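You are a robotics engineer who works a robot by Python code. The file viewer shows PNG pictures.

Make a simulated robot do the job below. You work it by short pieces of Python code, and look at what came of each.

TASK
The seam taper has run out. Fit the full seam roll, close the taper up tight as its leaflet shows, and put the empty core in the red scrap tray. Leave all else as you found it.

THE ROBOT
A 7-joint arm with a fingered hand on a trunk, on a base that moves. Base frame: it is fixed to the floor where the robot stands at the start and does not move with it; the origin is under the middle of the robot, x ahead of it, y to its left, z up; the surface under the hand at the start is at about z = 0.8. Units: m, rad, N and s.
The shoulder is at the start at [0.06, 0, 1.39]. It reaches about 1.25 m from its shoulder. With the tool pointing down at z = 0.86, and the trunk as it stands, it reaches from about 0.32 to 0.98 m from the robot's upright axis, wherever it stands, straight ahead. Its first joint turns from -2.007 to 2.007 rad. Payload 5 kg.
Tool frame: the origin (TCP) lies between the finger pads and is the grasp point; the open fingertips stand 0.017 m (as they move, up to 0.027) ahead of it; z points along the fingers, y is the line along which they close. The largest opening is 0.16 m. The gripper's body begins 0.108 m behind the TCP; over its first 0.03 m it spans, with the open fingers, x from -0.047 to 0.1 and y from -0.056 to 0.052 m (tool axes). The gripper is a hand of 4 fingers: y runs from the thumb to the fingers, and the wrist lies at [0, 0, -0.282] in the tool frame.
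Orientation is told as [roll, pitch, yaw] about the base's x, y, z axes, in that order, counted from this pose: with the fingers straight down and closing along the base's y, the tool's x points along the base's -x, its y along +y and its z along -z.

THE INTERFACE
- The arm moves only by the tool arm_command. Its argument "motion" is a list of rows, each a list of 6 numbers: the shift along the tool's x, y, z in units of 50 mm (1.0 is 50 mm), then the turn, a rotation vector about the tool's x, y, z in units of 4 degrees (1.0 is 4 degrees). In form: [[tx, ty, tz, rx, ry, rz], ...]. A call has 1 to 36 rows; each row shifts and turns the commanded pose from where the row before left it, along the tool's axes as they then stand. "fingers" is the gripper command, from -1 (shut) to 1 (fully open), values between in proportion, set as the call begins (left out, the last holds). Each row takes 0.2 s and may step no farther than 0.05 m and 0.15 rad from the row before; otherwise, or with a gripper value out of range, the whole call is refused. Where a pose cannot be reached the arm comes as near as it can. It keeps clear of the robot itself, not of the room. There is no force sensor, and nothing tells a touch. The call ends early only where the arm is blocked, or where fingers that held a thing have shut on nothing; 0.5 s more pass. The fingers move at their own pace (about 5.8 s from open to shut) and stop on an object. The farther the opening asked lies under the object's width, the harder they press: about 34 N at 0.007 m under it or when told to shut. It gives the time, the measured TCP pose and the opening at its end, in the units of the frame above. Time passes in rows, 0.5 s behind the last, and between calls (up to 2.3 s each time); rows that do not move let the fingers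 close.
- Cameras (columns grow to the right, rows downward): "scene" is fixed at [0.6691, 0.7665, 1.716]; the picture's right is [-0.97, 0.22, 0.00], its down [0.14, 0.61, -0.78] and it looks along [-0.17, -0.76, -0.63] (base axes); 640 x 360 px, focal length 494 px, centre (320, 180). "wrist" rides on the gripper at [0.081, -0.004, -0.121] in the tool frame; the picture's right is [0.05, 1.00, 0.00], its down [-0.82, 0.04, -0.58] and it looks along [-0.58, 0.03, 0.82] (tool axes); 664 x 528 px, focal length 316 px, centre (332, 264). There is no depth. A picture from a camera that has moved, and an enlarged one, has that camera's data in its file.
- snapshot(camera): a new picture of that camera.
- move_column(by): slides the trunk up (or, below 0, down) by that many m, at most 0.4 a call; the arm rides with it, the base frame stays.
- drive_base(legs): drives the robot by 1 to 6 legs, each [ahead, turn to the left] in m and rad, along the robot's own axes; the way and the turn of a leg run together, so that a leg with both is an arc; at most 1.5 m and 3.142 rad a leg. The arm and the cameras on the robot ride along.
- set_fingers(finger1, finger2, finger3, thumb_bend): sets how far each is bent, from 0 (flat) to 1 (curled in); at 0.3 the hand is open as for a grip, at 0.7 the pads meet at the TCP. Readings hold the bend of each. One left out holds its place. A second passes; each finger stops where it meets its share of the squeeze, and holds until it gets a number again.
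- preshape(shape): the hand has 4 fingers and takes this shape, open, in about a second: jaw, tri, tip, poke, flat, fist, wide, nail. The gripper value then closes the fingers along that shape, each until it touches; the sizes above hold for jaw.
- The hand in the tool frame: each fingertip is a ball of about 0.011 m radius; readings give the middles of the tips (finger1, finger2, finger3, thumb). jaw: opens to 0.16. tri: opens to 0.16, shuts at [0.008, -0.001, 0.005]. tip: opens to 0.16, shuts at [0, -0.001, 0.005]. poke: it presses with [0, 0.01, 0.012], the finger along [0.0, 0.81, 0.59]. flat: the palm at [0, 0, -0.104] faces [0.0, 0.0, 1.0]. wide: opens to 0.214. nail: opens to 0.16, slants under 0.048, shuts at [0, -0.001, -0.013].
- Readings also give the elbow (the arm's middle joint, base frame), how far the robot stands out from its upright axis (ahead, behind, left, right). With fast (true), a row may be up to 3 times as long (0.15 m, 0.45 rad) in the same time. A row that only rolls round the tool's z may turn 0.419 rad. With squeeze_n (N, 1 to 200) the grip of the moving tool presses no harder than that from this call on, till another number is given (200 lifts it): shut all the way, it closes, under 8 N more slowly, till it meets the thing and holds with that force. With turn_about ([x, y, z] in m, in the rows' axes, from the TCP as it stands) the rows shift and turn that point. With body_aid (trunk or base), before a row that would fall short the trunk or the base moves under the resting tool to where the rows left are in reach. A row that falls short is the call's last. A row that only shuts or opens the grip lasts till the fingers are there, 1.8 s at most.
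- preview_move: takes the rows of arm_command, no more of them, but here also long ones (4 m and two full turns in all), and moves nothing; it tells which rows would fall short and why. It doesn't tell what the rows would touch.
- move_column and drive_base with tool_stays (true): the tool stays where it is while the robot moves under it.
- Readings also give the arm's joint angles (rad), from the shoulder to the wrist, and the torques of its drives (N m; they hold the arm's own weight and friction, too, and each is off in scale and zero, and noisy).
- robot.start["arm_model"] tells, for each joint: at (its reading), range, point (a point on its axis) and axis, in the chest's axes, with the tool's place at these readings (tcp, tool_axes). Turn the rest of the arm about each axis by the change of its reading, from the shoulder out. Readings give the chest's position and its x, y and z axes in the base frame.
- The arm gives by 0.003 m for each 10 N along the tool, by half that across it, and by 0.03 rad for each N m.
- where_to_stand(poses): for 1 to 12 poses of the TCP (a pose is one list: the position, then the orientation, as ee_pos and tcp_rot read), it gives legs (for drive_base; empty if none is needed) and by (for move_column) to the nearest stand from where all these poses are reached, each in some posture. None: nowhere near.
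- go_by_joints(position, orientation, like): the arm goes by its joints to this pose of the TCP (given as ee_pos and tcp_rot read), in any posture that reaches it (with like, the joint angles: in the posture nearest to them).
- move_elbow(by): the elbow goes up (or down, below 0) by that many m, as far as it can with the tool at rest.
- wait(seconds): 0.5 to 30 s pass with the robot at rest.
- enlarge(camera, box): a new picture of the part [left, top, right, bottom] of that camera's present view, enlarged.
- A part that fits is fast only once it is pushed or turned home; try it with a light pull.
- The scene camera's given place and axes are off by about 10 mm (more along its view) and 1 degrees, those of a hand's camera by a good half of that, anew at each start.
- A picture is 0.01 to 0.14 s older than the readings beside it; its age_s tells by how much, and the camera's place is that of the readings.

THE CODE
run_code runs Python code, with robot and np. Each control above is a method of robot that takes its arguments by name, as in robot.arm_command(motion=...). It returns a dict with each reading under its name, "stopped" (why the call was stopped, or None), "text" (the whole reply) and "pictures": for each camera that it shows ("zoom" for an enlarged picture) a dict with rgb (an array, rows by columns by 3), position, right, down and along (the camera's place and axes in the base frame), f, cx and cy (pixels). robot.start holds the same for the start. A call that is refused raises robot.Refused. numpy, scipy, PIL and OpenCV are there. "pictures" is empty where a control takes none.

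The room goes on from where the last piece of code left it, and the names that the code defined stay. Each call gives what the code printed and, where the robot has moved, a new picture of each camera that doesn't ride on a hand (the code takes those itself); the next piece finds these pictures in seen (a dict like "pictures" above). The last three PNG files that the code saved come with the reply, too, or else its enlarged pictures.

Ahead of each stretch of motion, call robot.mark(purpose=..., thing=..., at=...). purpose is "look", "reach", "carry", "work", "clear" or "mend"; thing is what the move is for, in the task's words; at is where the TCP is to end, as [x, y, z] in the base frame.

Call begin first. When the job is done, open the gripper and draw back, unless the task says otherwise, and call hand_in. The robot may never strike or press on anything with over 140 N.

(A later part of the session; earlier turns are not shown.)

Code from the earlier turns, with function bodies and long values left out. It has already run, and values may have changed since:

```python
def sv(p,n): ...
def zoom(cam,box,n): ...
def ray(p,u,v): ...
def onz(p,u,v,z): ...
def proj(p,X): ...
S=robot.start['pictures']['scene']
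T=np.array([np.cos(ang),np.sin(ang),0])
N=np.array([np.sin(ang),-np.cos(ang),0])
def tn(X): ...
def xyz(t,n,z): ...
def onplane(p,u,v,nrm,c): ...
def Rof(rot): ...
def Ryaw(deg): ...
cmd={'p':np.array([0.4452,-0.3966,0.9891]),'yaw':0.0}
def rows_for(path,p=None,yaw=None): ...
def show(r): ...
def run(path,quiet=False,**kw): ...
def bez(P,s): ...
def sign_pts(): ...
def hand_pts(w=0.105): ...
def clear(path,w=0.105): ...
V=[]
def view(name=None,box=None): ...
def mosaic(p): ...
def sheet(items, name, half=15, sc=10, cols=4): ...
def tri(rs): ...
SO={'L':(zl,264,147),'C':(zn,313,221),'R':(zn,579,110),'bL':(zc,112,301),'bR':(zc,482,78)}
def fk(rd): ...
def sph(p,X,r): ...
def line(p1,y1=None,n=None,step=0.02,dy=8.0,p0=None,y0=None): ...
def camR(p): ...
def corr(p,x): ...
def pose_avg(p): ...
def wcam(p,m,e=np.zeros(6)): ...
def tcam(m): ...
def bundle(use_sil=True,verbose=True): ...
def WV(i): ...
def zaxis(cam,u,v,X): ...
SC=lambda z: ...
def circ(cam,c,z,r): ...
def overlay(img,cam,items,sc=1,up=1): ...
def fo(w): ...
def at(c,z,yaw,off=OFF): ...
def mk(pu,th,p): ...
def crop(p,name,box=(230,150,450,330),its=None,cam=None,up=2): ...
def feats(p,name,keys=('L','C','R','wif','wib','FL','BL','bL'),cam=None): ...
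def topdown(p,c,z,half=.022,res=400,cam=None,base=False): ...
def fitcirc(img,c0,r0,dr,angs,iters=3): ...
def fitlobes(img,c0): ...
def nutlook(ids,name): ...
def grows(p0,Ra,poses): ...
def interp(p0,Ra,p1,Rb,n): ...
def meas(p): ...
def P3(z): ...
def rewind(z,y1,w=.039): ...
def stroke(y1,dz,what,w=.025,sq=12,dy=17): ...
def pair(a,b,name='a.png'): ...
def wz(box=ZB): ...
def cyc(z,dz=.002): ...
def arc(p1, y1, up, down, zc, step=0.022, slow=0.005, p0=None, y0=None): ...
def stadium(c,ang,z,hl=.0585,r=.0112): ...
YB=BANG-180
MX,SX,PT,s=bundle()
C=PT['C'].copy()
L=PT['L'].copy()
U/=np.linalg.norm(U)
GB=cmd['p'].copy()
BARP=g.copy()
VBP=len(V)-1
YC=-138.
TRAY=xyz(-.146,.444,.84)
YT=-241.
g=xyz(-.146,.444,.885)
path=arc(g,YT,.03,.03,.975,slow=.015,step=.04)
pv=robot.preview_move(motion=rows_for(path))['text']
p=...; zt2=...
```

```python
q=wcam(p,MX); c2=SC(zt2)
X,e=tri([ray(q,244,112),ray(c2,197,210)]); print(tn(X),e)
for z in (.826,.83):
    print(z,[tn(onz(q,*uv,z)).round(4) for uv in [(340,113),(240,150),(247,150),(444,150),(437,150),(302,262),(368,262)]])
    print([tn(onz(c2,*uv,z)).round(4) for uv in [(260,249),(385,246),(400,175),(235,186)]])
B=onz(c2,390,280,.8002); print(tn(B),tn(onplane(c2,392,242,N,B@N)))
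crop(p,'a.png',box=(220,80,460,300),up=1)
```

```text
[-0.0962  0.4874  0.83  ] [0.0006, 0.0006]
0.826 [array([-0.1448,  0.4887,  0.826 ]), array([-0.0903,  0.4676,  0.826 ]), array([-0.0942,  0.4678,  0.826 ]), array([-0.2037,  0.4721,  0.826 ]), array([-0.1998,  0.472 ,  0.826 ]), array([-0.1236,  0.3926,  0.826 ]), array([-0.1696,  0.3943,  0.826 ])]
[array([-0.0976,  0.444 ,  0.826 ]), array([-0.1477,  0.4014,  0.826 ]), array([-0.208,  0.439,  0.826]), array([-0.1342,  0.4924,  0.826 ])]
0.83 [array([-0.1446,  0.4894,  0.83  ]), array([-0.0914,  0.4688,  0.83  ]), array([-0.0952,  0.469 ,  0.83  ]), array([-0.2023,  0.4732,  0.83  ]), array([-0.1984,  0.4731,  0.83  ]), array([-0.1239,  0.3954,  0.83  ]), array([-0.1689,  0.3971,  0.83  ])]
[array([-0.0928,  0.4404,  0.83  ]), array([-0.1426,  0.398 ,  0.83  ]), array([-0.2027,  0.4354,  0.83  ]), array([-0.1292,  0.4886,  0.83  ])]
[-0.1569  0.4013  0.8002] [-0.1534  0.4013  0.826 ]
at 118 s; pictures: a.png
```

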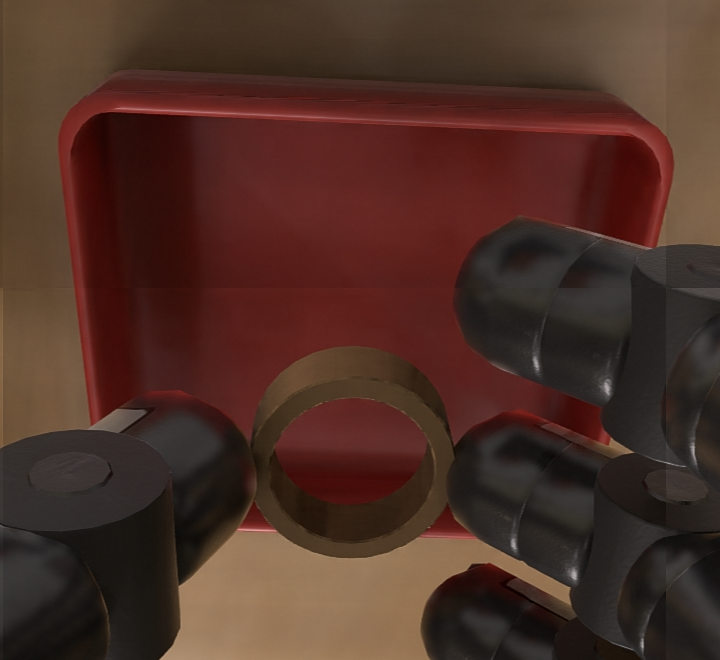

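```python
g=xyz(-.1478,.4442,.8405)
mk('carry','empty core',g)
run(line(g,YT+.5,n=5)); p=view(); print(meas(p),tn(meas(p)[0]))
mk('clear','empty core',g)
run([(g,cmd['yaw'])]*2,fingers=fo(.037)); p=view('a.png'); zt3=zoom('scene',[365,100,455,160],'b.png')
zr2=zoom('scene',[213,273,249,295],'c.png')
```

```text
t 119.4 stop None pos [0.0896, -0.4593, 0.8385] rot [ -0.11  -0.17 119.69] cmd [ 0.0901 -0.4594  0.8405] -240.5 open 0.0273
  q [0.798, 1.349, -0.724, 2.15, 1.892, 0.75, -0.368] tau [-1.2, -33.27, -12.99, 3.35, -0.08, -0.21, -0.18] bend [0.64, 0.63, 0.63, 0.63]
  tips [[0.0298, 0.0227, 0.006], [0.0001, 0.0252, 0.0075], [-0.0302, 0.0234, 0.0061], [-0.0001, -0.0276, 0.0038]]
(array([ 0.0891, -0.4595,  0.8394]), array([ -0.0513,  -0.1029, 119.706 ])) [-0.1487  0.4438  0.8394]
t 120.8 stop None pos [0.0896, -0.4593, 0.8389] rot [ -0.11  -0.06 119.69] cmd [ 0.0901 -0.4594  0.8405] -240.5 open 0.0359
  q [0.796, 1.349, -0.724, 2.152, 1.894, 0.75, -0.37] tau [1.17, -33.45, -12.62, 1.75, -0.23, -0.28, 0.05] bend [0.61, 0.61, 0.61, 0.61]
  tips [[0.0301, 0.0285, 0.0062], [-0.0001, 0.0289, 0.0056], [-0.0297, 0.0289, 0.008], [-0.0007, -0.0324, 0.0055]]
at 121 s; pictures: scene, a.png, b.png, c.png
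```

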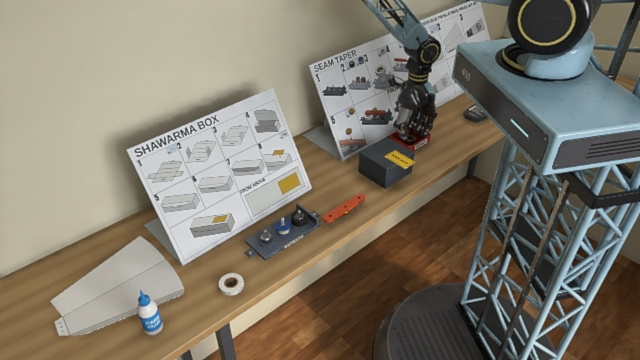

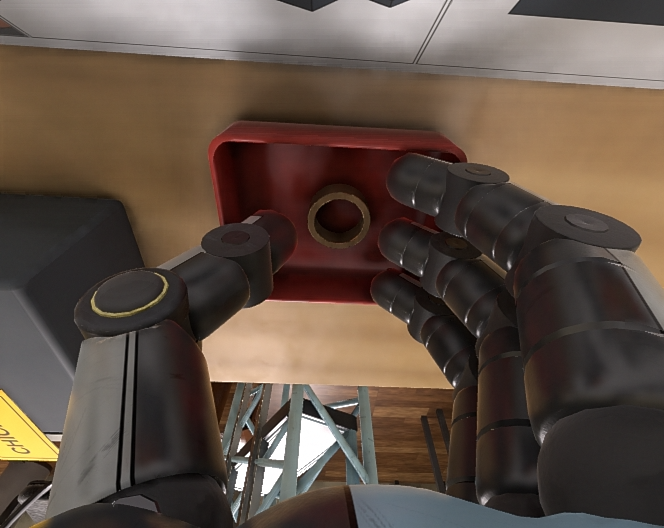

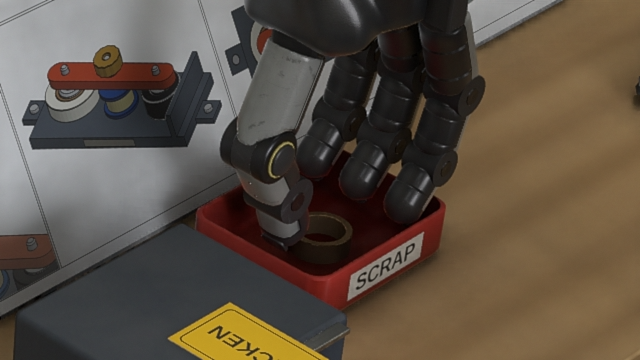

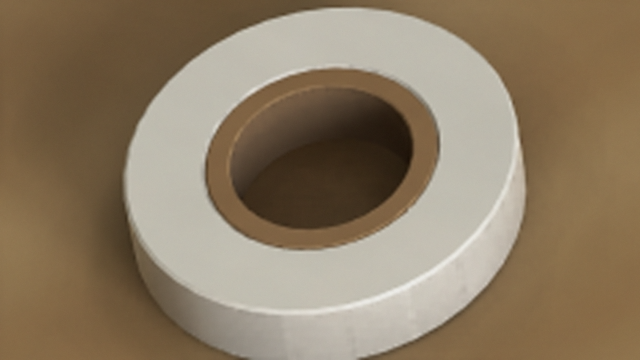

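```python
SO['roll']=(zr2,322,158.5); MX,SX,PT,s=bundle(verbose=False); ROLL=PT['roll'].copy(); print(ROLL)
c2=SC(zr2); print(np.linalg.norm(onz(c2,124,182,.812)-onz(c2,520,135,.812)),np.linalg.norm(onz(c2,230,170,.812)-onz(c2,413,146,.812)))
print('sign',tn(onz(SC(S),182,265,.8)),tn(onz(SC(S),313,191,.8)),tn(onz(WV(1),575,150,.8)),'paper',tn(onz(SC(S),184,292,.8)),tn(onz(SC(S),176,268,.8)))
mk('clear','red scrap tray',cmd['p']+[0,0,.035])
run(line(cmd['p']+[0,0,.035],n=3),quiet=True)
g=at(ROLL,.8215,YC,np.array([0,-.0005,0]))+[.0005,-.0005,0]
path=arc(g+[0,0,.004],YC,.012,.028,1.0,slow=.012,step=.045)
print([tn(q).round(3).tolist() for q,y in path],len(path)); print(clear(path,.085).min())
mk('reach','full seam roll',g)
pv=robot.preview_move(motion=rows_for(path))['text']; print(pv)
if pv.startswith('every row'):
    run(path,fingers=fo(.072)); p=view(); print(meas(p)); crop(p,'a.png',box=(200,120,480,340),up=1,its=[(ROLL,.812,.028),(ROLL,.812,.013)]); zoom('scene',[190,250,280,305],'b.png')
```

```text
[0.6998 0.     0.8119]
0.05590519204641642 0.025844363381828914
sign [0.66   0.4787 0.8   ] [0.244 0.472 0.8  ] [0.2371 0.4806 0.8   ] paper [0.6984 0.4039 0.8   ] [0.6754 0.48   0.8   ]
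[[-0.148, 0.444, 0.882], [-0.148, 0.444, 0.888], [-0.142, 0.443, 0.904], [-0.127, 0.442, 0.917], [-0.108, 0.439, 0.928], [-0.085, 0.436, 0.937], [-0.056, 0.432, 0.945], [-0.022, 0.428, 0.952], [0.016, 0.423, 0.958], [0.06, 0.417, 0.962], [0.107, 0.411, 0.966], [0.158, 0.404, 0.968], [0.211, 0.398, 0.968], [0.264, 0.391, 0.967], [0.317, 0.384, 0.963], [0.367, 0.377, 0.959], [0.414, 0.371, 0.952], [0.457, 0.366, 0.944], [0.496, 0.361, 0.935], [0.528, 0.356, 0.925], [0.556, 0.353, 0.914], [0.578, 0.35, 0.901], [0.595, 0.348, 0.887], [0.606, 0.346, 0.871], [0.609, 0.346, 0.854], [0.609, 0.346, 0.844], [0.609, 0.346, 0.835], [0.609, 0.346, 0.826]] 28
0.03662153068413957
every row is in reach
fingertips at the last pose, as now bent (base frame): [[0.741, -0.001, 0.82], [0.719, -0.021, 0.82], [0.697, -0.041, 0.819], [0.678, 0.024, 0.821]]
Traceback (most recent call last):
  File "code51", line 12, in <module>
    run(path,fingers=fo(.072)); p=view(); print(meas(p)); crop(p,'a.png',box=(200,120,480,340),up=1,its=[(ROLL,.812,.028),(ROLL,.812,.013)]); zoom('scene',[190,250,280,305],'b.png')
    ~~~^^^^^^^^^^^^^^^^^^^^^^^
  File "code5", line 16, in run
    r=robot.arm_command(motion=rows,**kw)
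Refused: row 12 steps farther than a row can; nothing moved
at 122 s; pictures: scene
```

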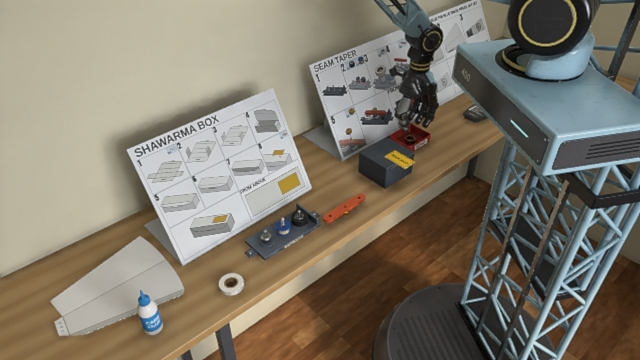

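```python
path=arc(g+[0,0,.004],YC,.012,.028,1.0,slow=.0125,step=.04)
run(path,fingers=fo(.072)); p=view(); print(meas(p)); crop(p,'a.png',box=(200,120,480,340),up=1,its=[(ROLL,.812,.028),(ROLL,.812,.013)]); zoom('scene',[190,250,280,305],'b.png');
```

```text
t 128.3 stop None pos [0.7005, 0.0, 0.8261] rot [   0.11    0.   -137.97] cmd [ 0.7007 -0.0009  0.8255] -138.0 open 0.0705
  q [-0.37, 1.262, -0.468, 1.698, 1.15, 0.487, -0.047] tau [-1.52, -40.7, -8.22, -5.54, -0.15, -0.28, 0.05] bend [0.52, 0.52, 0.52, 0.52]
  tips [[0.0305, 0.0459, 0.0069], [0.0006, 0.0463, 0.0057], [-0.0298, 0.0463, 0.0065], [-0.0004, -0.0477, 0.0039]]
(array([0.6999, 0.0009, 0.8262]), array([   0.223 ,    0.038 , -138.0357]))
at 128 s; pictures: scene, a.png, b.png
```

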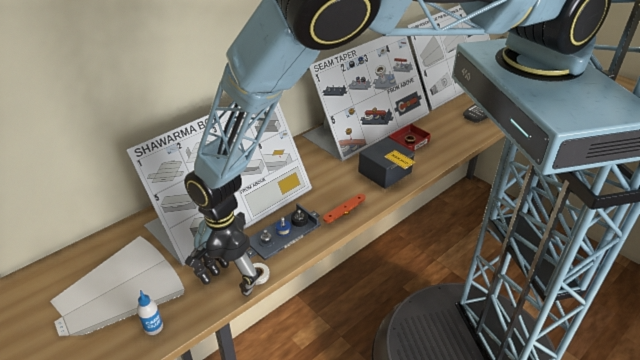

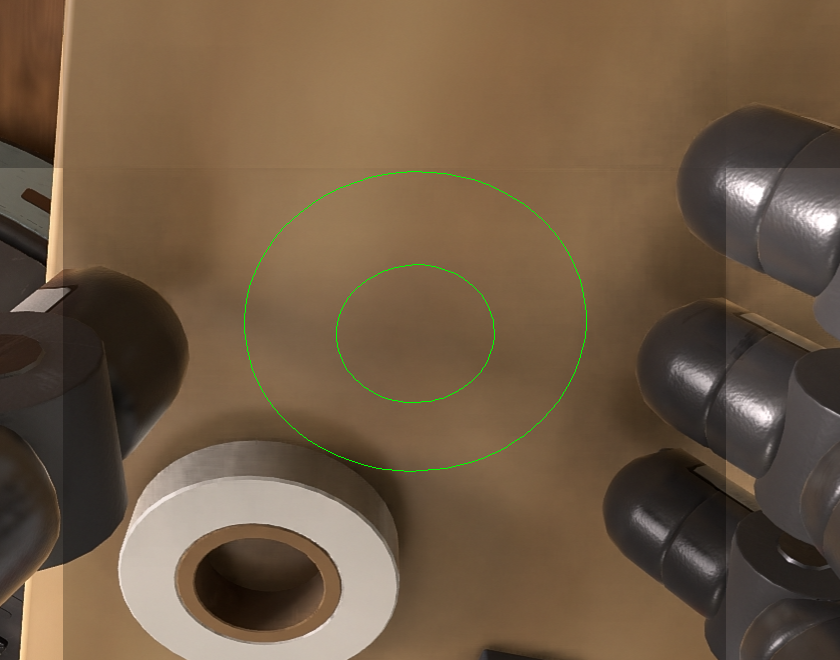

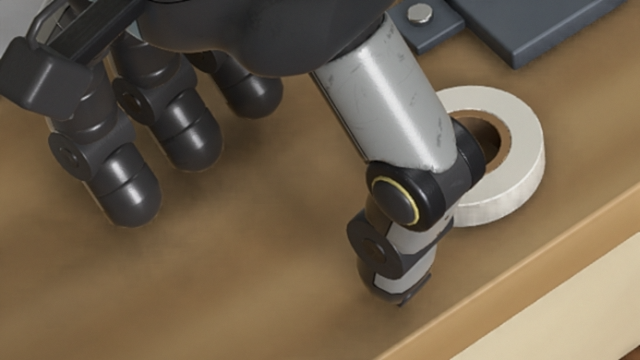

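```python
p=V[-1]; q=wcam(p,MX); sv(p,'b.png')
X=onz(q,200+259/3,120+584/3,.812); print(X,tn(X))
def ringfit(p,X,z,r0,cam=None,half=.04,res=560):
    cam=cam or wcam(p,MX); im=topdown(p,X,z,half=half,res=res,cam=cam,base=True); k=(res-1)/(2*half)
    c,r=fitcirc(im,((res-1)/2,(res-1)/2),r0*k,.0016*k,np.linspace(0,6.28,120),4)
    o=(c-(res-1)/2)/k; return np.array([X[0],X[1],z])-o[0]*T-o[1]*N,r/k
X,r=ringfit(p,X,.812,.0165); print(X,tn(X),r, ringfit(p,X,.812,.028))
p2=view(); print(ringfit(p2,X,.812,.0165))
crop(p,'a.png',box=(180,180,480,420),up=1,its=[(X,.812,.028),(X,.812,.0165),(L,.8468,.0027),(C,.8557,.003)]); zoom('scene',[200,175,400,300],'c.png');
```

```text
[ 0.6383 -0.0177  0.812 ] [0.5468 0.3298 0.812 ]
[ 0.6378 -0.0181  0.812 ] [0.5463 0.3298 0.812 ] 0.01650634215534147 (array([ 0.6381, -0.0181,  0.812 ]), np.float64(0.027831529962592853))
(array([ 0.6378, -0.0181,  0.812 ]), np.float64(0.01651595735245327))
at 128 s; pictures: b.png, a.png, c.png
```

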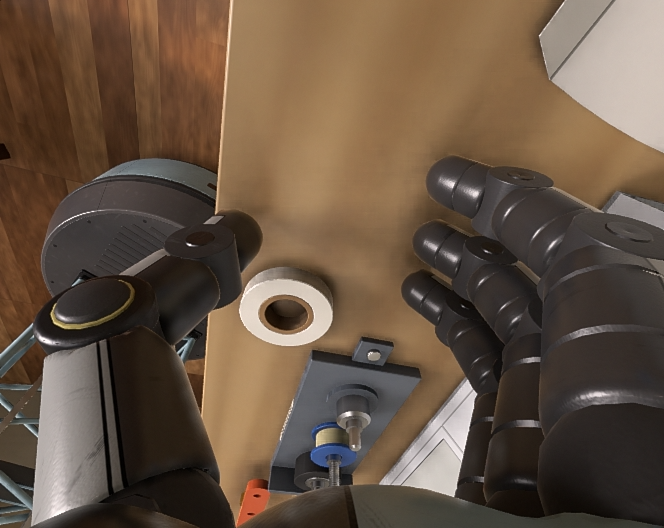

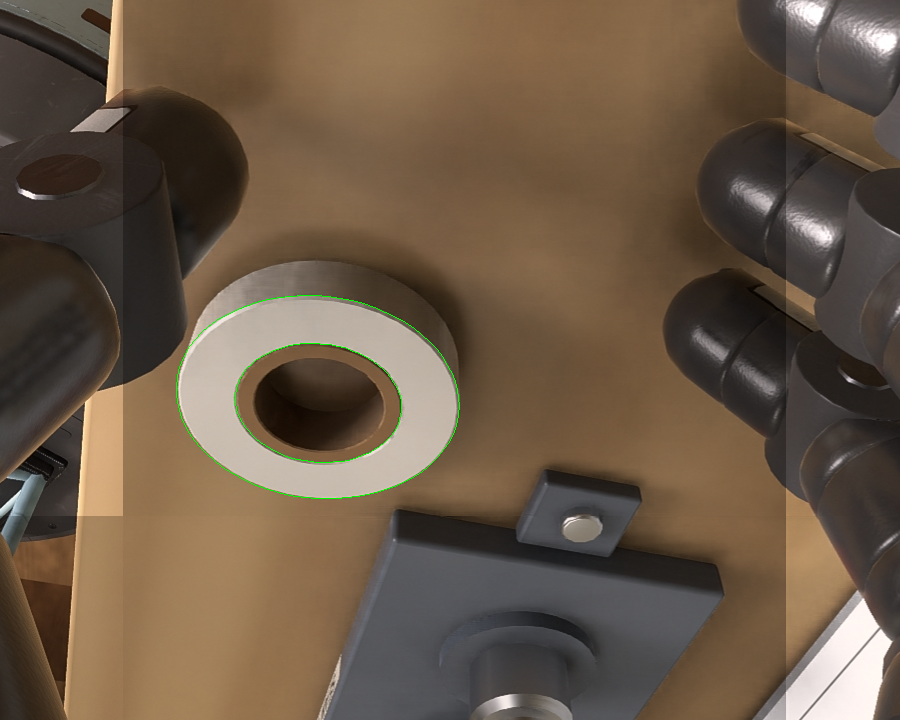

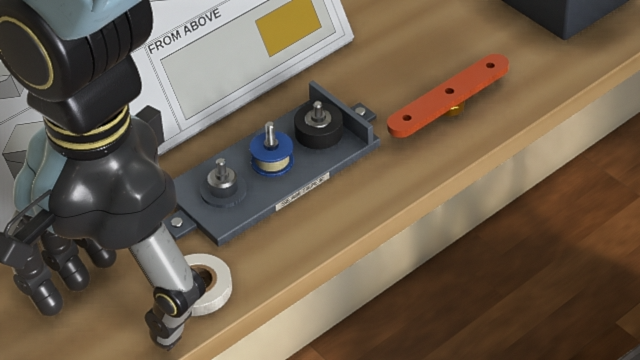

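```python
ROLL=np.array([.6379,-.0181,.812]); YR=-115.
g=at(ROLL,.8215,YR,np.array([0,-.0005,0]))+[.0003,-.0012,0]
path=arc(g+[0,0,.001],YR,.009,.013,.85,slow=.007,step=.018)
print([tn(q).round(3).tolist() for q,y in path],len(path)); print(clear(path,.085).min())
mk('reach','full seam roll',g)
run(path); p=view(); print(meas(p)); X,r=ringfit(p,ROLL,.812,.0165); q=wcam(p,MX); print(X,r,q['R'].T@(X-q['t'])); crop(p,'a.png',box=(200,120,480,340),up=1,its=[(ROLL,.812,.028),(ROLL,.812,.013)]); zoom('scene',[215,240,305,295],'b.png');
```

```text
[[0.609, 0.346, 0.83], [0.609, 0.346, 0.834], [0.606, 0.345, 0.84], [0.595, 0.342, 0.845], [0.578, 0.339, 0.846], [0.561, 0.335, 0.845], [0.55, 0.332, 0.841], [0.546, 0.331, 0.836], [0.546, 0.331, 0.829], [0.546, 0.331, 0.822]] 10
0.03756176925611168
t 130.7 stop None pos [0.6398, -0.0181, 0.8196] rot [   0.29   -0.06 -114.82] cmd [ 0.6387 -0.0195  0.8225] -115.0 open 0.0705
  q [-0.202, 1.183, -0.267, 1.854, 1.136, 0.269, -0.592] tau [-0.85, -41.29, -5.33, -3.28, -0.23, -0.16, -0.15] bend [0.52, 0.52, 0.52, 0.52]
  tips [[0.0305, 0.0459, 0.0069], [0.0006, 0.0463, 0.0057], [-0.0298, 0.0463, 0.0065], [-0.0004, -0.0477, 0.0039]]
(array([ 0.6389, -0.018 ,  0.8205]), array([   0.2983,   -0.0942, -114.7811]))
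[ 0.6381 -0.0177  0.812 ] 0.0166530612138676 [ 0.0001 -0.0009  0.0088]
at 131 s; pictures: scene, a.png, b.png
```

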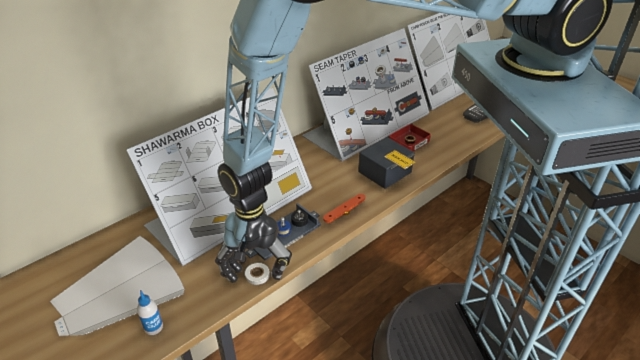

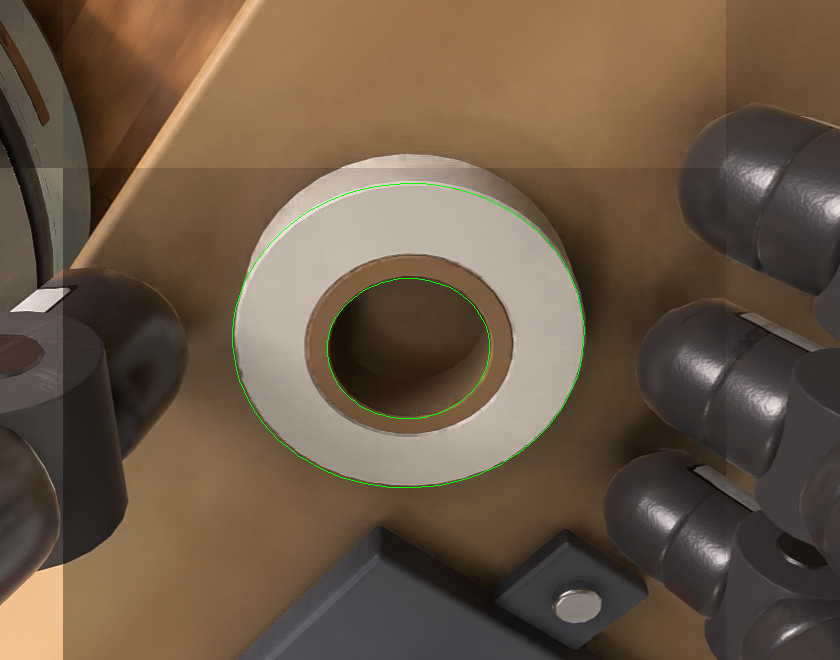

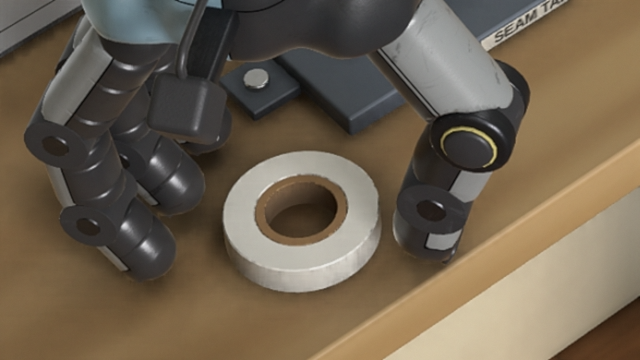

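```python
g=cmd['p']-[0,0,.0007]
run([(g,YR)]*9,fingers=fo(.022),squeeze_n=9); p=view(); print(meas(p)); X,r=ringfit(p,ROLL,.812,.0165); q=wcam(p,MX); print(X,r,q['R'].T@(X-q['t'])); crop(p,'a.png',box=(200,120,480,340),up=1); zoom('scene',[215,240,305,295],'b.png');
```

```text
t 133.5 stop None pos [0.6381, -0.0187, 0.8199] rot [   0.4    -0.06 -114.82] cmd [ 0.6387 -0.0195  0.8218] -115.0 open 0.0435
  q [-0.199, 1.182, -0.265, 1.855, 1.138, 0.265, -0.595] tau [-0.6, -40.06, -6.36, -3.6, 0.01, -0.16, -0.04] bend [0.63, 0.56, 0.63, 0.59]
  tips [[0.03, 0.0259, 0.0053], [0.0003, 0.0382, 0.0073], [-0.0303, 0.0258, 0.0055], [-0.0001, -0.0353, 0.0046]]
(array([ 0.6382, -0.0185,  0.8202]), array([   0.3653,   -0.0876, -114.863 ]))
[ 0.6388 -0.0192  0.812 ] 0.015029977669105096 [-0.0004  0.0009  0.0083]
at 134 s; pictures: scene, a.png, b.png
```

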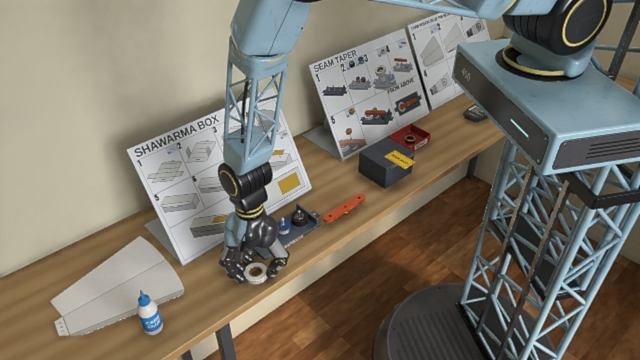

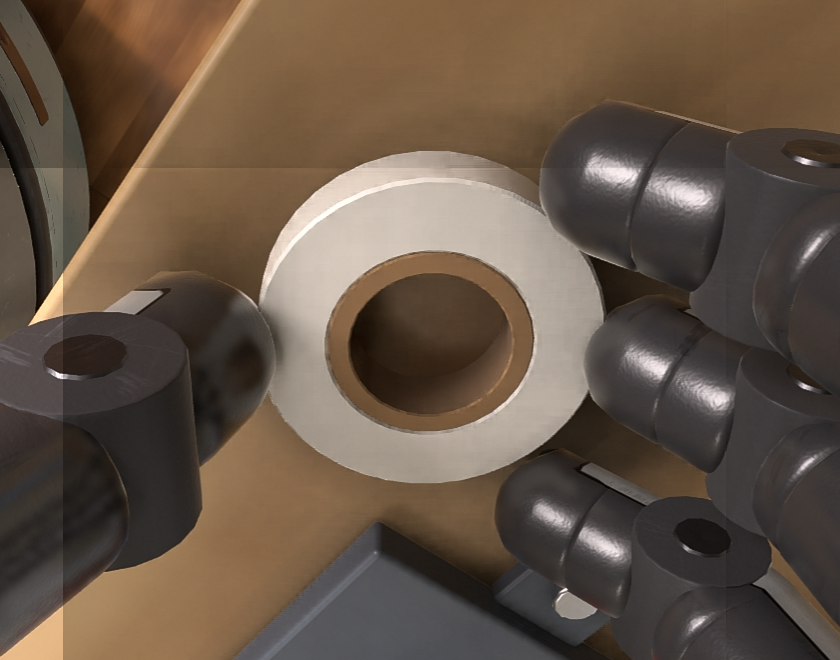

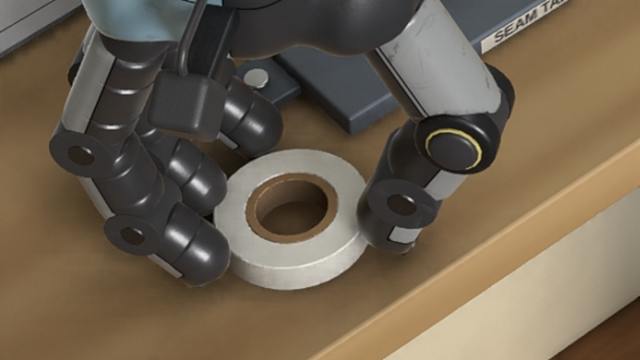

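```python
mk('carry','full seam roll',[L[0],L[1],.835])
run(line(cmd['p']+[0,0,.018],n=4)); p=view(); print(meas(p)); q=wcam(p,MX)
X0=q['t']+q['R']@[0,.003,.0085]; X,r=ringfit(p,X0,X0[2],.0165); print(X,r,q['R'].T@(X-q['t'])); crop(p,'a.png',box=(200,120,480,340),up=1,its=[(X,X[2],.028),(X,X[2]-.012,.028),(X,X[2]-.012,.013)]); zoom('scene',[215,235,305,290],'b.png');
```

```text
t 134.8 stop None pos [0.6392, -0.0193, 0.8413] rot [   0.29   -0.06 -114.82] cmd [ 0.6387 -0.0195  0.8398] -115.0 open 0.0431
  q [-0.225, 1.148, -0.298, 1.878, 1.133, 0.297, -0.585] tau [0.66, -38.03, -6.89, -5.06, -0.39, -0.22, -0.16] bend [0.63, 0.56, 0.63, 0.59]
  tips [[0.03, 0.0259, 0.0053], [0.0003, 0.0382, 0.0073], [-0.0303, 0.0258, 0.0055], [-0.0001, -0.0341, 0.0036]]
(array([ 0.6387, -0.0194,  0.841 ]), array([   0.2929,   -0.0644, -114.8302]))
[ 0.6414 -0.0193  0.8323] 0.016544883628242184 [0.0011 0.0024 0.0085]
at 135 s; pictures: scene, a.png, b.png
```

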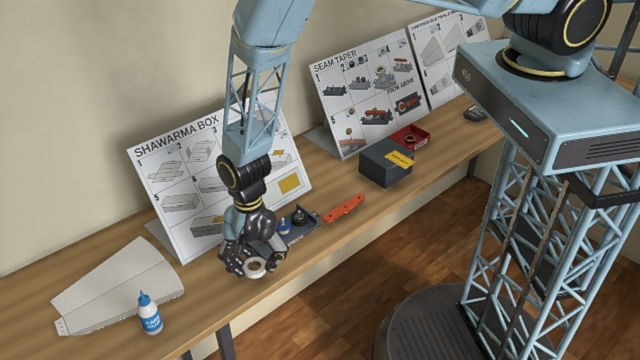

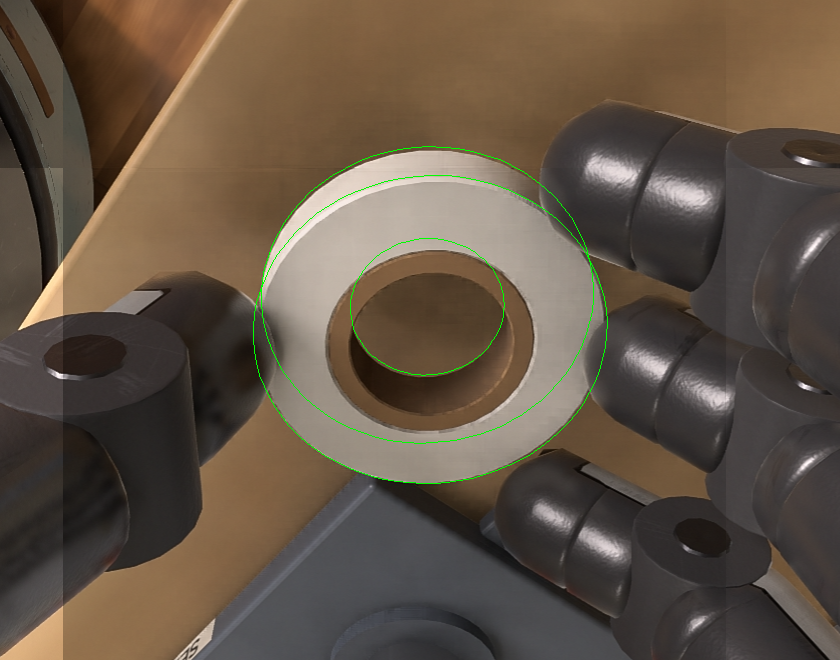

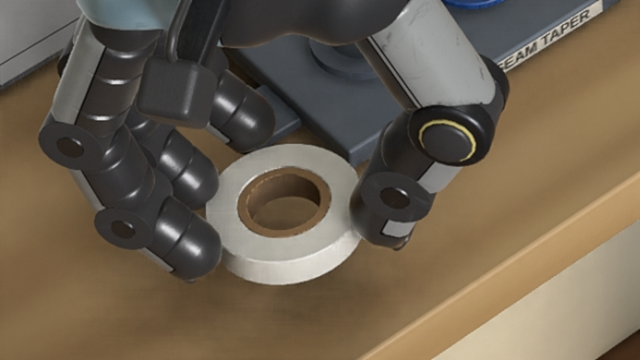

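```python
RO=np.array([.0011,.0024,0]); YH=-122.
g=at(L,.8540,YH,RO)+[.001,-.0008,0]
path=arc(g,YH,.012,.024,.895,slow=.006,step=.02)
print([tn(q).round(3).tolist() for q,y in path],len(path)); print(clear(path+line(g-[0,0,.02],p0=g,y0=YH),.065).min())
run(path); p=view(); print(meas(p)); q=wcam(p,MX)
X0=q['t']+q['R']@[0.001,.0024,.0085]; X,r=ringfit(p,X0,X0[2],.0165); print(X,r,q['R'].T@(X-q['t'])); XL,r=ringfit(p,L,.8468,.0027); print(XL,r,'roll-pin',X-XL)
crop(p,'a.png',box=(200,120,480,340),up=1,its=[(X,X[2],.0165),(XL,.8468,.0027)]); zoom('scene',[225,200,315,255],'b.png');
```

```text
[[0.546, 0.331, 0.844], [0.546, 0.331, 0.848], [0.546, 0.331, 0.852], [0.545, 0.332, 0.86], [0.54, 0.336, 0.87], [0.528, 0.346, 0.88], [0.512, 0.359, 0.886], [0.494, 0.373, 0.889], [0.48, 0.384, 0.887], [0.471, 0.391, 0.884], [0.467, 0.395, 0.878], [0.467, 0.395, 0.873], [0.467, 0.395, 0.868], [0.467, 0.395, 0.864], [0.467, 0.395, 0.859], [0.467, 0.395, 0.854]] 16
0.009981856281191762
t 138.3 stop None pos [0.6, -0.1118, 0.8536] rot [  -0.11    0.   -121.81] cmd [ 0.6005 -0.1135  0.854 ] -122.0 open 0.0431
  q [-0.024, 1.101, -0.258, 1.96, 1.182, 0.25, -0.712] tau [-1.3, -38.62, -5.5, -2.69, -0.23, -0.4, -0.16] bend [0.63, 0.56, 0.63, 0.59]
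  tips [[0.03, 0.0259, 0.0053], [0.0003, 0.0382, 0.0073], [-0.0303, 0.0258, 0.0055], [-0.0001, -0.0341, 0.0036]]
(array([ 0.5988, -0.1125,  0.8538]), array([  -0.1074,    0.0242, -121.8592]))
[ 0.6018 -0.1129  0.8452] 0.016539080099433758 [0.0012 0.0024 0.0085]
[ 0.6019 -0.1133  0.8468] 0.0028099491849749316 roll-pin [-0.0001  0.0004 -0.0016]
at 138 s; pictures: scene, a.png, b.png
```

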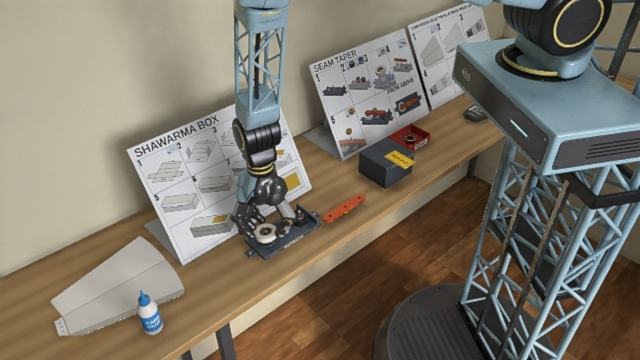

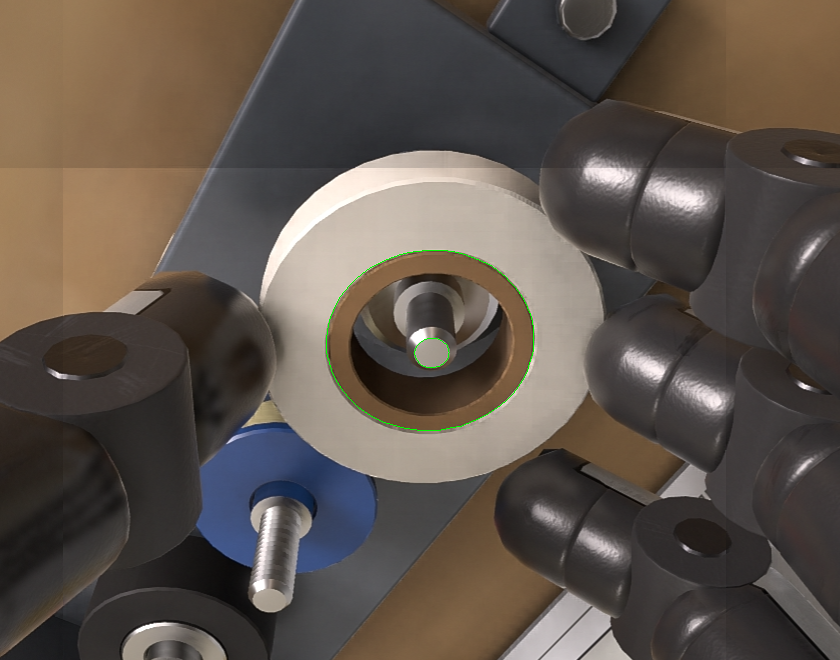

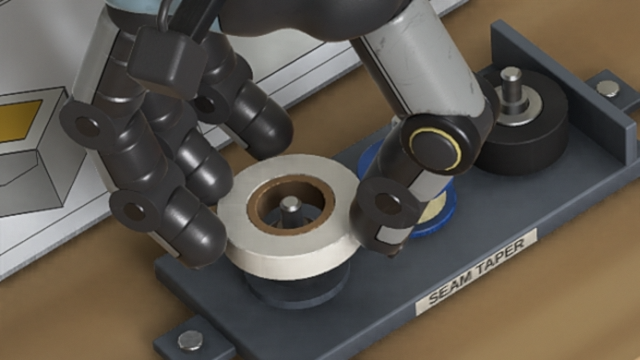

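```python
g=cmd['p'].copy(); g[2]=.8348; g[1]-=.0002
mk('carry','full seam roll',g)
run(line(g,n=7)); p=view(); print(meas(p)); q=wcam(p,MX)
crop(p,'a.png',box=(200,120,480,340),up=1,its=[(L,.8268,.0165),(L,.8468,.0027)]); z=zoom('scene',[235,212,305,255],'b.png')
overlay(z['rgb'],SC(z),[(L,.8268,.0165),(L,.8148,.028),(L,.8468,.0027)],up=2).save('b.png')
```

```text
t 140.0 stop None pos [0.5993, -0.1127, 0.8343] rot [  -0.11    0.   -121.81] cmd [ 0.6005 -0.1137  0.8348] -122.0 open 0.043
  q [0.003, 1.134, -0.225, 1.937, 1.196, 0.218, -0.735] tau [0.02, -39.77, -5.31, -1.97, -0.31, -0.25, 0.0] bend [0.63, 0.57, 0.63, 0.59]
  tips [[0.03, 0.0259, 0.0053], [0.0, 0.037, 0.0057], [-0.0303, 0.0258, 0.0055], [-0.0005, -0.0355, 0.0041]]
(array([ 0.5995, -0.1129,  0.8343]), array([  -0.0398,   -0.0301, -121.7679]))
at 140 s; pictures: scene, a.png, b.png
```

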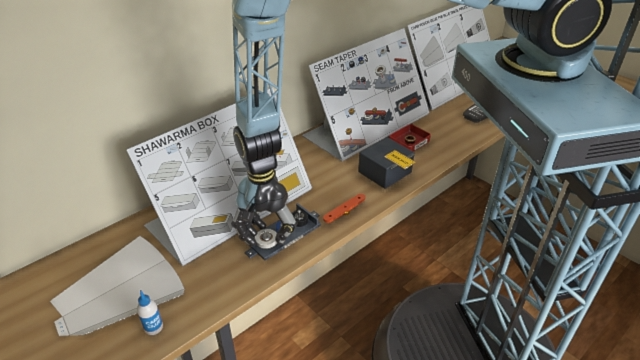

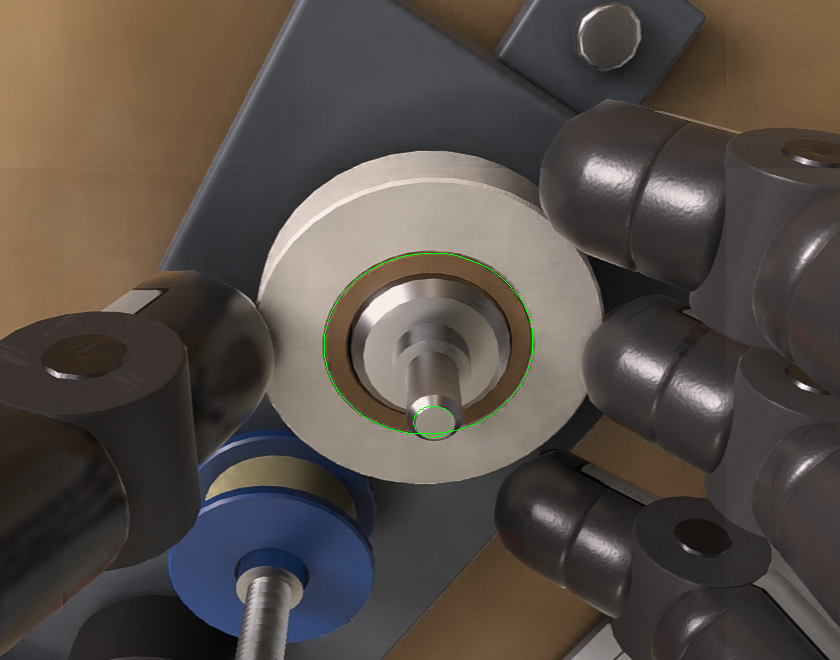

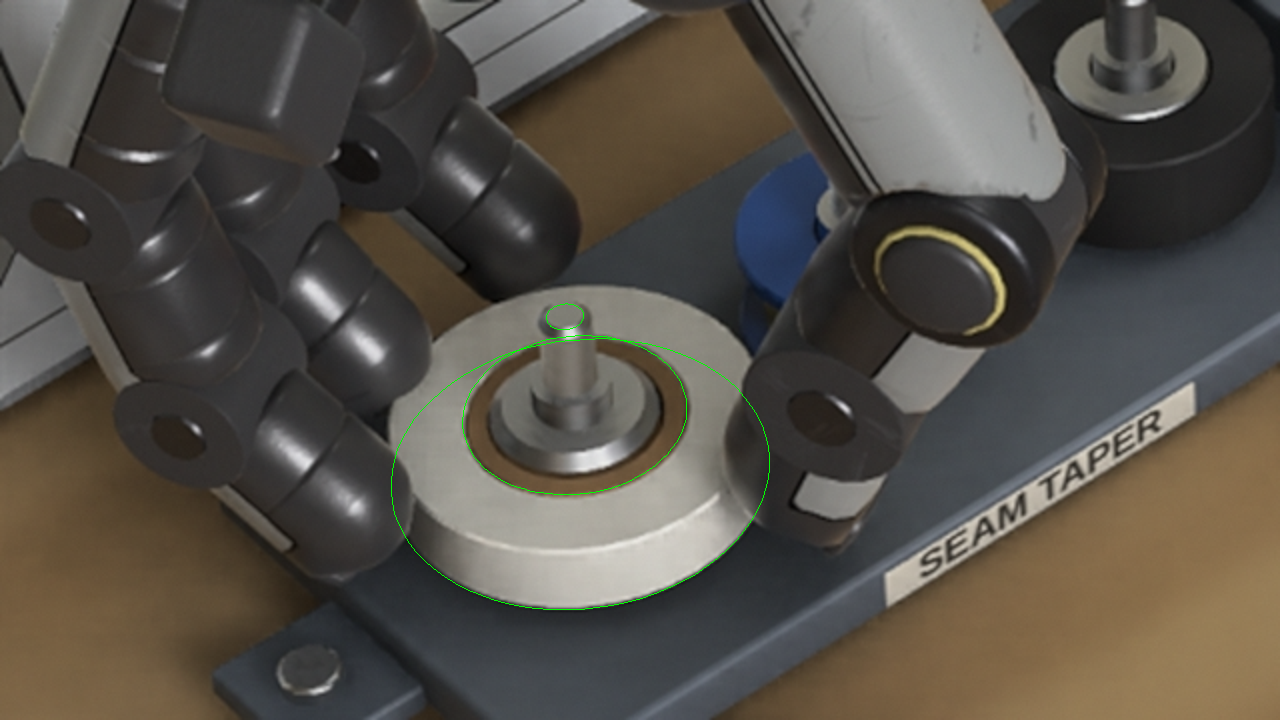

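```python
mk('clear','full seam roll',cmd['p']+[0,0,.045])
run([(cmd['p'],cmd['yaw'])]*2,fingers=fo(.062))
g=BARP+[0,0,.023]
path=arc(g,YB,.042,.012,.91,slow=.014,step=.03)
print([tn(q).round(3).tolist() for q,y in path],len(path)); print(clear(path,.07).min())
mk('reach','bar of the seam taper',BARP)
run(path); p=view(); print(meas(p)); q=wcam(p,MX)
qb=wcam(V[VBP],MX); H0=[onz(qb,220+u/3,40+v/3,.8227) for u,v in [(370,358),(349.5,688),(336,907.5)]]
H0=[ringfit(V[VBP],h,.8227,.0045)[0] for h in H0]; print(H0); H1=[ringfit(p,h,.8227,.0045) for h in H0]; print(H1)
crop(p,'a.png',box=(220,40,460,380),up=1,its=[(h,.8227,.0045) for h in H0]); zoom('scene',[240,185,380,265],'b.png');
```

```text
t 141.6 stop None pos [0.5992, -0.1125, 0.8342] rot [  -0.11    0.   -121.81] cmd [ 0.6005 -0.1137  0.8348] -122.0 open 0.0616
  q [0.003, 1.134, -0.225, 1.937, 1.196, 0.218, -0.735] tau [0.0, -38.02, -5.28, -3.24, -0.14, -0.12, -0.06] bend [0.55, 0.54, 0.55, 0.55]
  tips [[0.0301, 0.0408, 0.0067], [-0.0002, 0.0427, 0.006], [-0.0302, 0.041, 0.0053], [0.0002, -0.0432, 0.005]]
[[0.467, 0.395, 0.845], [0.467, 0.395, 0.856], [0.467, 0.395, 0.866], [0.467, 0.395, 0.877], [0.46, 0.393, 0.886], [0.445, 0.39, 0.893], [0.422, 0.384, 0.897], [0.393, 0.377, 0.9], [0.359, 0.37, 0.9], [0.326, 0.362, 0.896], [0.297, 0.355, 0.891], [0.275, 0.35, 0.882], [0.262, 0.347, 0.872], [0.258, 0.346, 0.861], [0.258, 0.346, 0.849]] 15
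0.011118663721300276
t 145.2 stop None pos [0.3944, -0.1715, 0.8495] rot [  -0.11    0.23 -150.86] cmd [ 0.395  -0.1741  0.8488] -150.85 open 0.0611
  q [0.014, 1.176, -0.424, 2.334, 2.244, 0.51, -1.438] tau [-0.98, -32.35, -5.78, 4.04, -0.37, -0.09, -0.18] bend [0.55, 0.54, 0.55, 0.55]
  tips [[0.0301, 0.0408, 0.0067], [0.0006, 0.0423, 0.0064], [-0.0302, 0.041, 0.0053], [0.0002, -0.0432, 0.005]]
(array([ 0.3948, -0.1708,  0.85  ]), array([  -0.0572,    0.1702, -150.8296]))
[array([ 0.4284, -0.1545,  0.8227]), array([ 0.3813, -0.1809,  0.8227]), array([ 0.3342, -0.2074,  0.8227])]
[(array([ 0.4282, -0.1542,  0.8227]), np.float64(0.004317794006460989)), (array([ 0.381 , -0.1808,  0.8227]), np.float64(0.004477940513990428)), (array([ 0.3337, -0.2074,  0.8227]), np.float64(0.004259951385901202))]
at 145 s; pictures: scene, a.png, b.png
```

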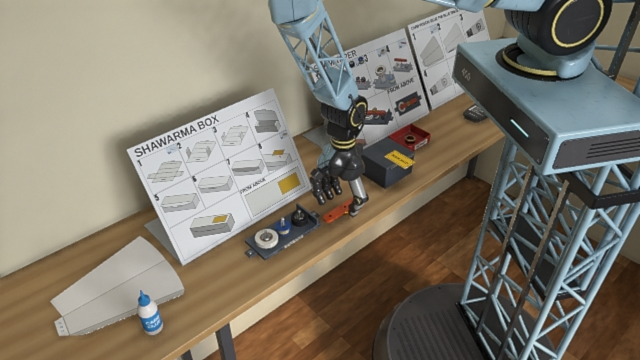

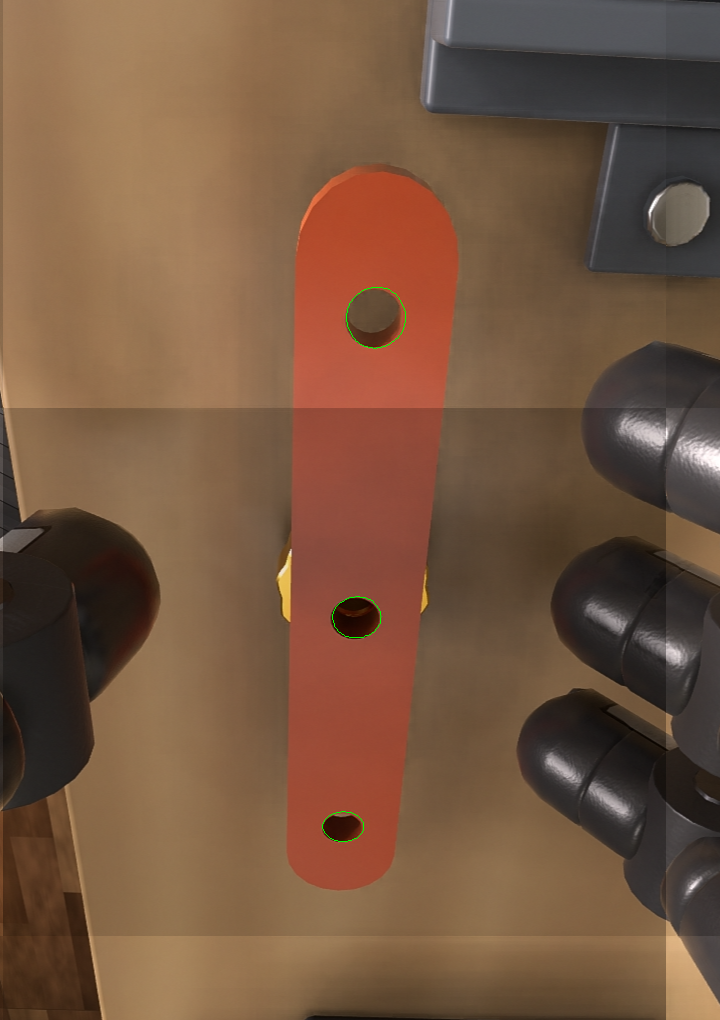

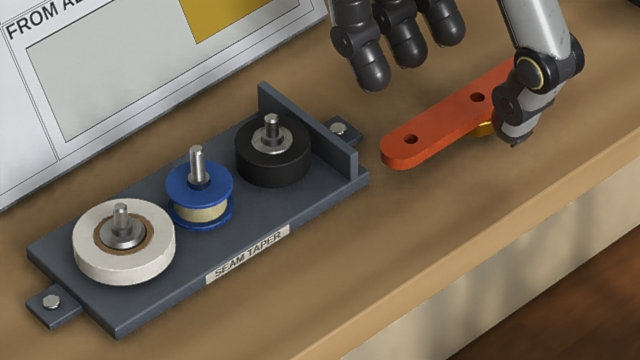

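```python
g=BARP+[-.0005,-.0014,.0008]
run(line(g,n=4),fingers=fo(.036)); p=view(); print(meas(p)); q=wcam(p,MX); H1=[ringfit(p,h,.8227,.0045)[0] for h in H0]; print([q['R'].T@(h-q['t']) for h in H1])
e=(q['R'].T@(H1[1]-q['t']))
if abs(e[1]+.0005)<.0015 and .003<e[2]<.006:
    run([(g,YB)]*4,fingers=fo(.018),squeeze_n=12); p=view(); print(meas(p)); q=wcam(p,MX); H1=[ringfit(p,h,.8227,.0045)[0] for h in H0]; print([q['R'].T@(h-q['t']) for h in H1])
crop(p,'a.png',box=(220,40,460,380),up=1,its=[(h,.8227,.0045) for h in H0]); zoom('scene',[305,185,385,230],'b.png');
```

```text
t 146.5 stop None pos [0.3958, -0.1735, 0.8252] rot [  -0.11    0.23 -150.86] cmd [ 0.3945 -0.1755  0.8266] -150.85 open 0.039
  q [0.01, 1.234, -0.421, 2.299, 2.271, 0.532, -1.442] tau [-2.09, -31.72, -7.48, 4.05, -0.4, -0.01, -0.29] bend [0.61, 0.6, 0.6, 0.6]
  tips [[0.0296, 0.0294, 0.0057], [-0.0003, 0.0295, 0.0054], [-0.0303, 0.0293, 0.0061], [-0.0002, -0.0309, 0.0048]]
(array([ 0.395 , -0.1727,  0.8255]), array([  -0.0597,    0.1646, -150.8604]))
[array([ 0.0379, -0.0007,  0.003 ]), array([-0.0161, -0.0005,  0.0028]), array([-0.0702, -0.0004,  0.0027])]
at 146 s; pictures: scene, a.png, b.png
```

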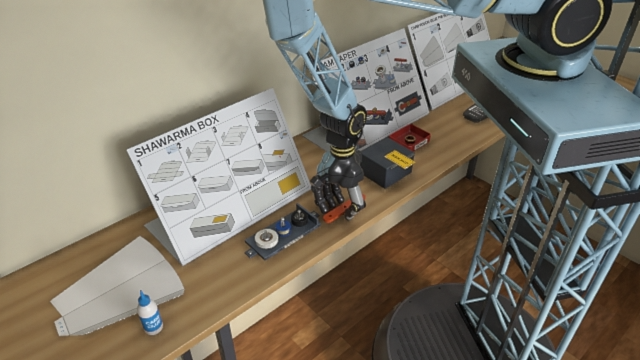

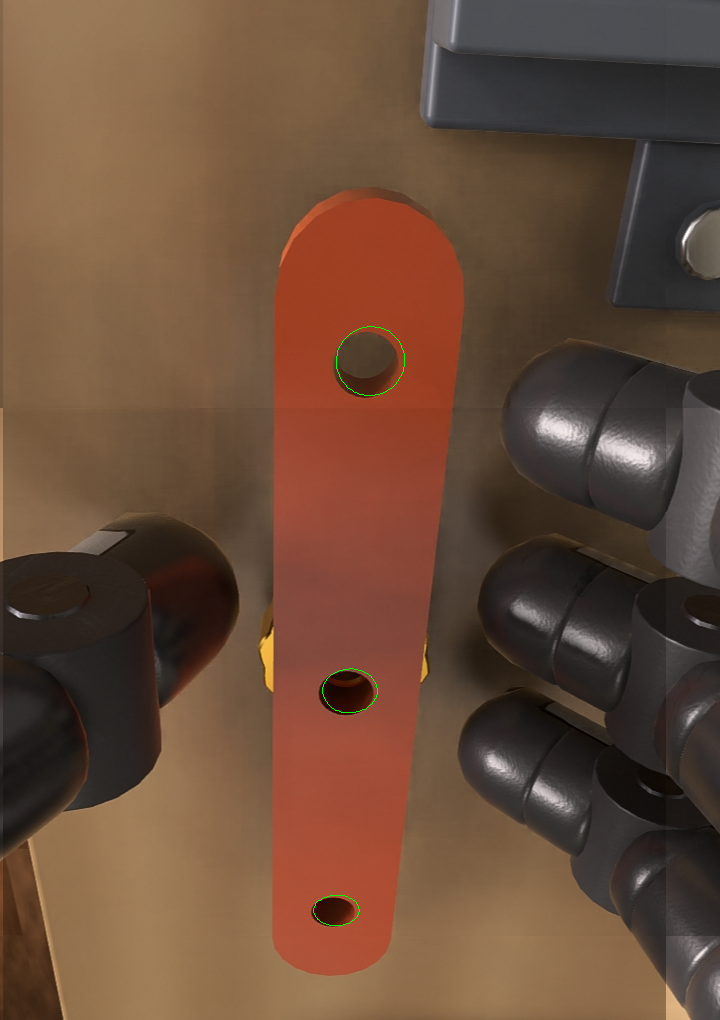

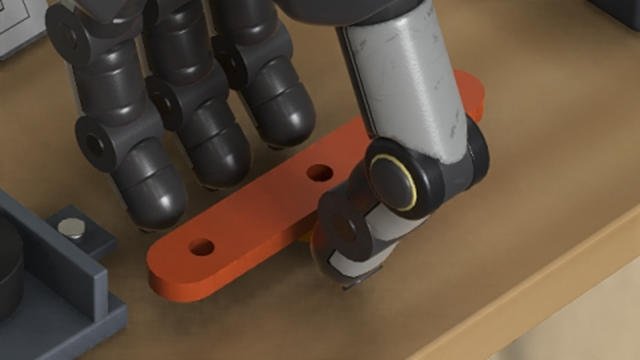

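```python
g=cmd['p']+[0,0,.0008]-.0008*U
run([(g,YB)]*5,fingers=fo(.018),squeeze_n=12); p=view(); print(meas(p)); q=wcam(p,MX); H1=[ringfit(p,h,.8227,.0045)[0] for h in H0]; HT=[q['R'].T@(h-q['t']) for h in H1]; print(HT); crop(p,'a.png',box=(220,40,460,380),up=1)
mk('carry','bar of the seam taper',GB)
run(line(g+[0,0,.024],n=5)); p=view(); print(meas(p)); crop(p,'b.png',box=(220,40,460,380),up=1); zb2=zoom('scene',[305,180,385,225],'c.png');
```

```text
t 148.1 stop None pos [0.3929, -0.1741, 0.8256] rot [  -0.11    0.23 -150.75] cmd [ 0.3938 -0.1759  0.8274] -150.85 open 0.0227
  q [0.009, 1.234, -0.424, 2.302, 2.271, 0.536, -1.445] tau [-1.11, -33.03, -7.78, 3.86, -0.35, -0.33, -0.13] bend [0.65, 0.65, 0.65, 0.64]
  tips [[0.0304, 0.0193, 0.0058], [0.0004, 0.021, 0.0055], [-0.0299, 0.0216, 0.0059], [-0.0005, -0.0218, 0.0038]]
(array([ 0.3933, -0.1733,  0.8263]), array([  -0.057 ,    0.159 , -150.7678]))
[array([ 0.0394, -0.0002,  0.0038]), array([-0.0145,  0.0003,  0.0036]), array([-0.0678,  0.0007,  0.0035])]
t 149.6 stop None pos [0.3924, -0.1754, 0.8522] rot [  -0.11    0.23 -150.75] cmd [ 0.3938 -0.1759  0.8514] -150.85 open 0.0227
  q [0.016, 1.171, -0.433, 2.342, 2.234, 0.517, -1.438] tau [-1.55, -33.33, -7.4, 4.17, -0.26, -0.17, -0.24] bend [0.65, 0.65, 0.65, 0.64]
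  tips [[0.0304, 0.0193, 0.0058], [0.0004, 0.021, 0.0055], [-0.0299, 0.0216, 0.0059], [-0.0005, -0.0218, 0.0038]]
(array([ 0.3916, -0.1748,  0.852 ]), array([  -0.093 ,    0.2029, -150.8028]))
at 150 s; pictures: scene, a.png, b.png, c.png
```

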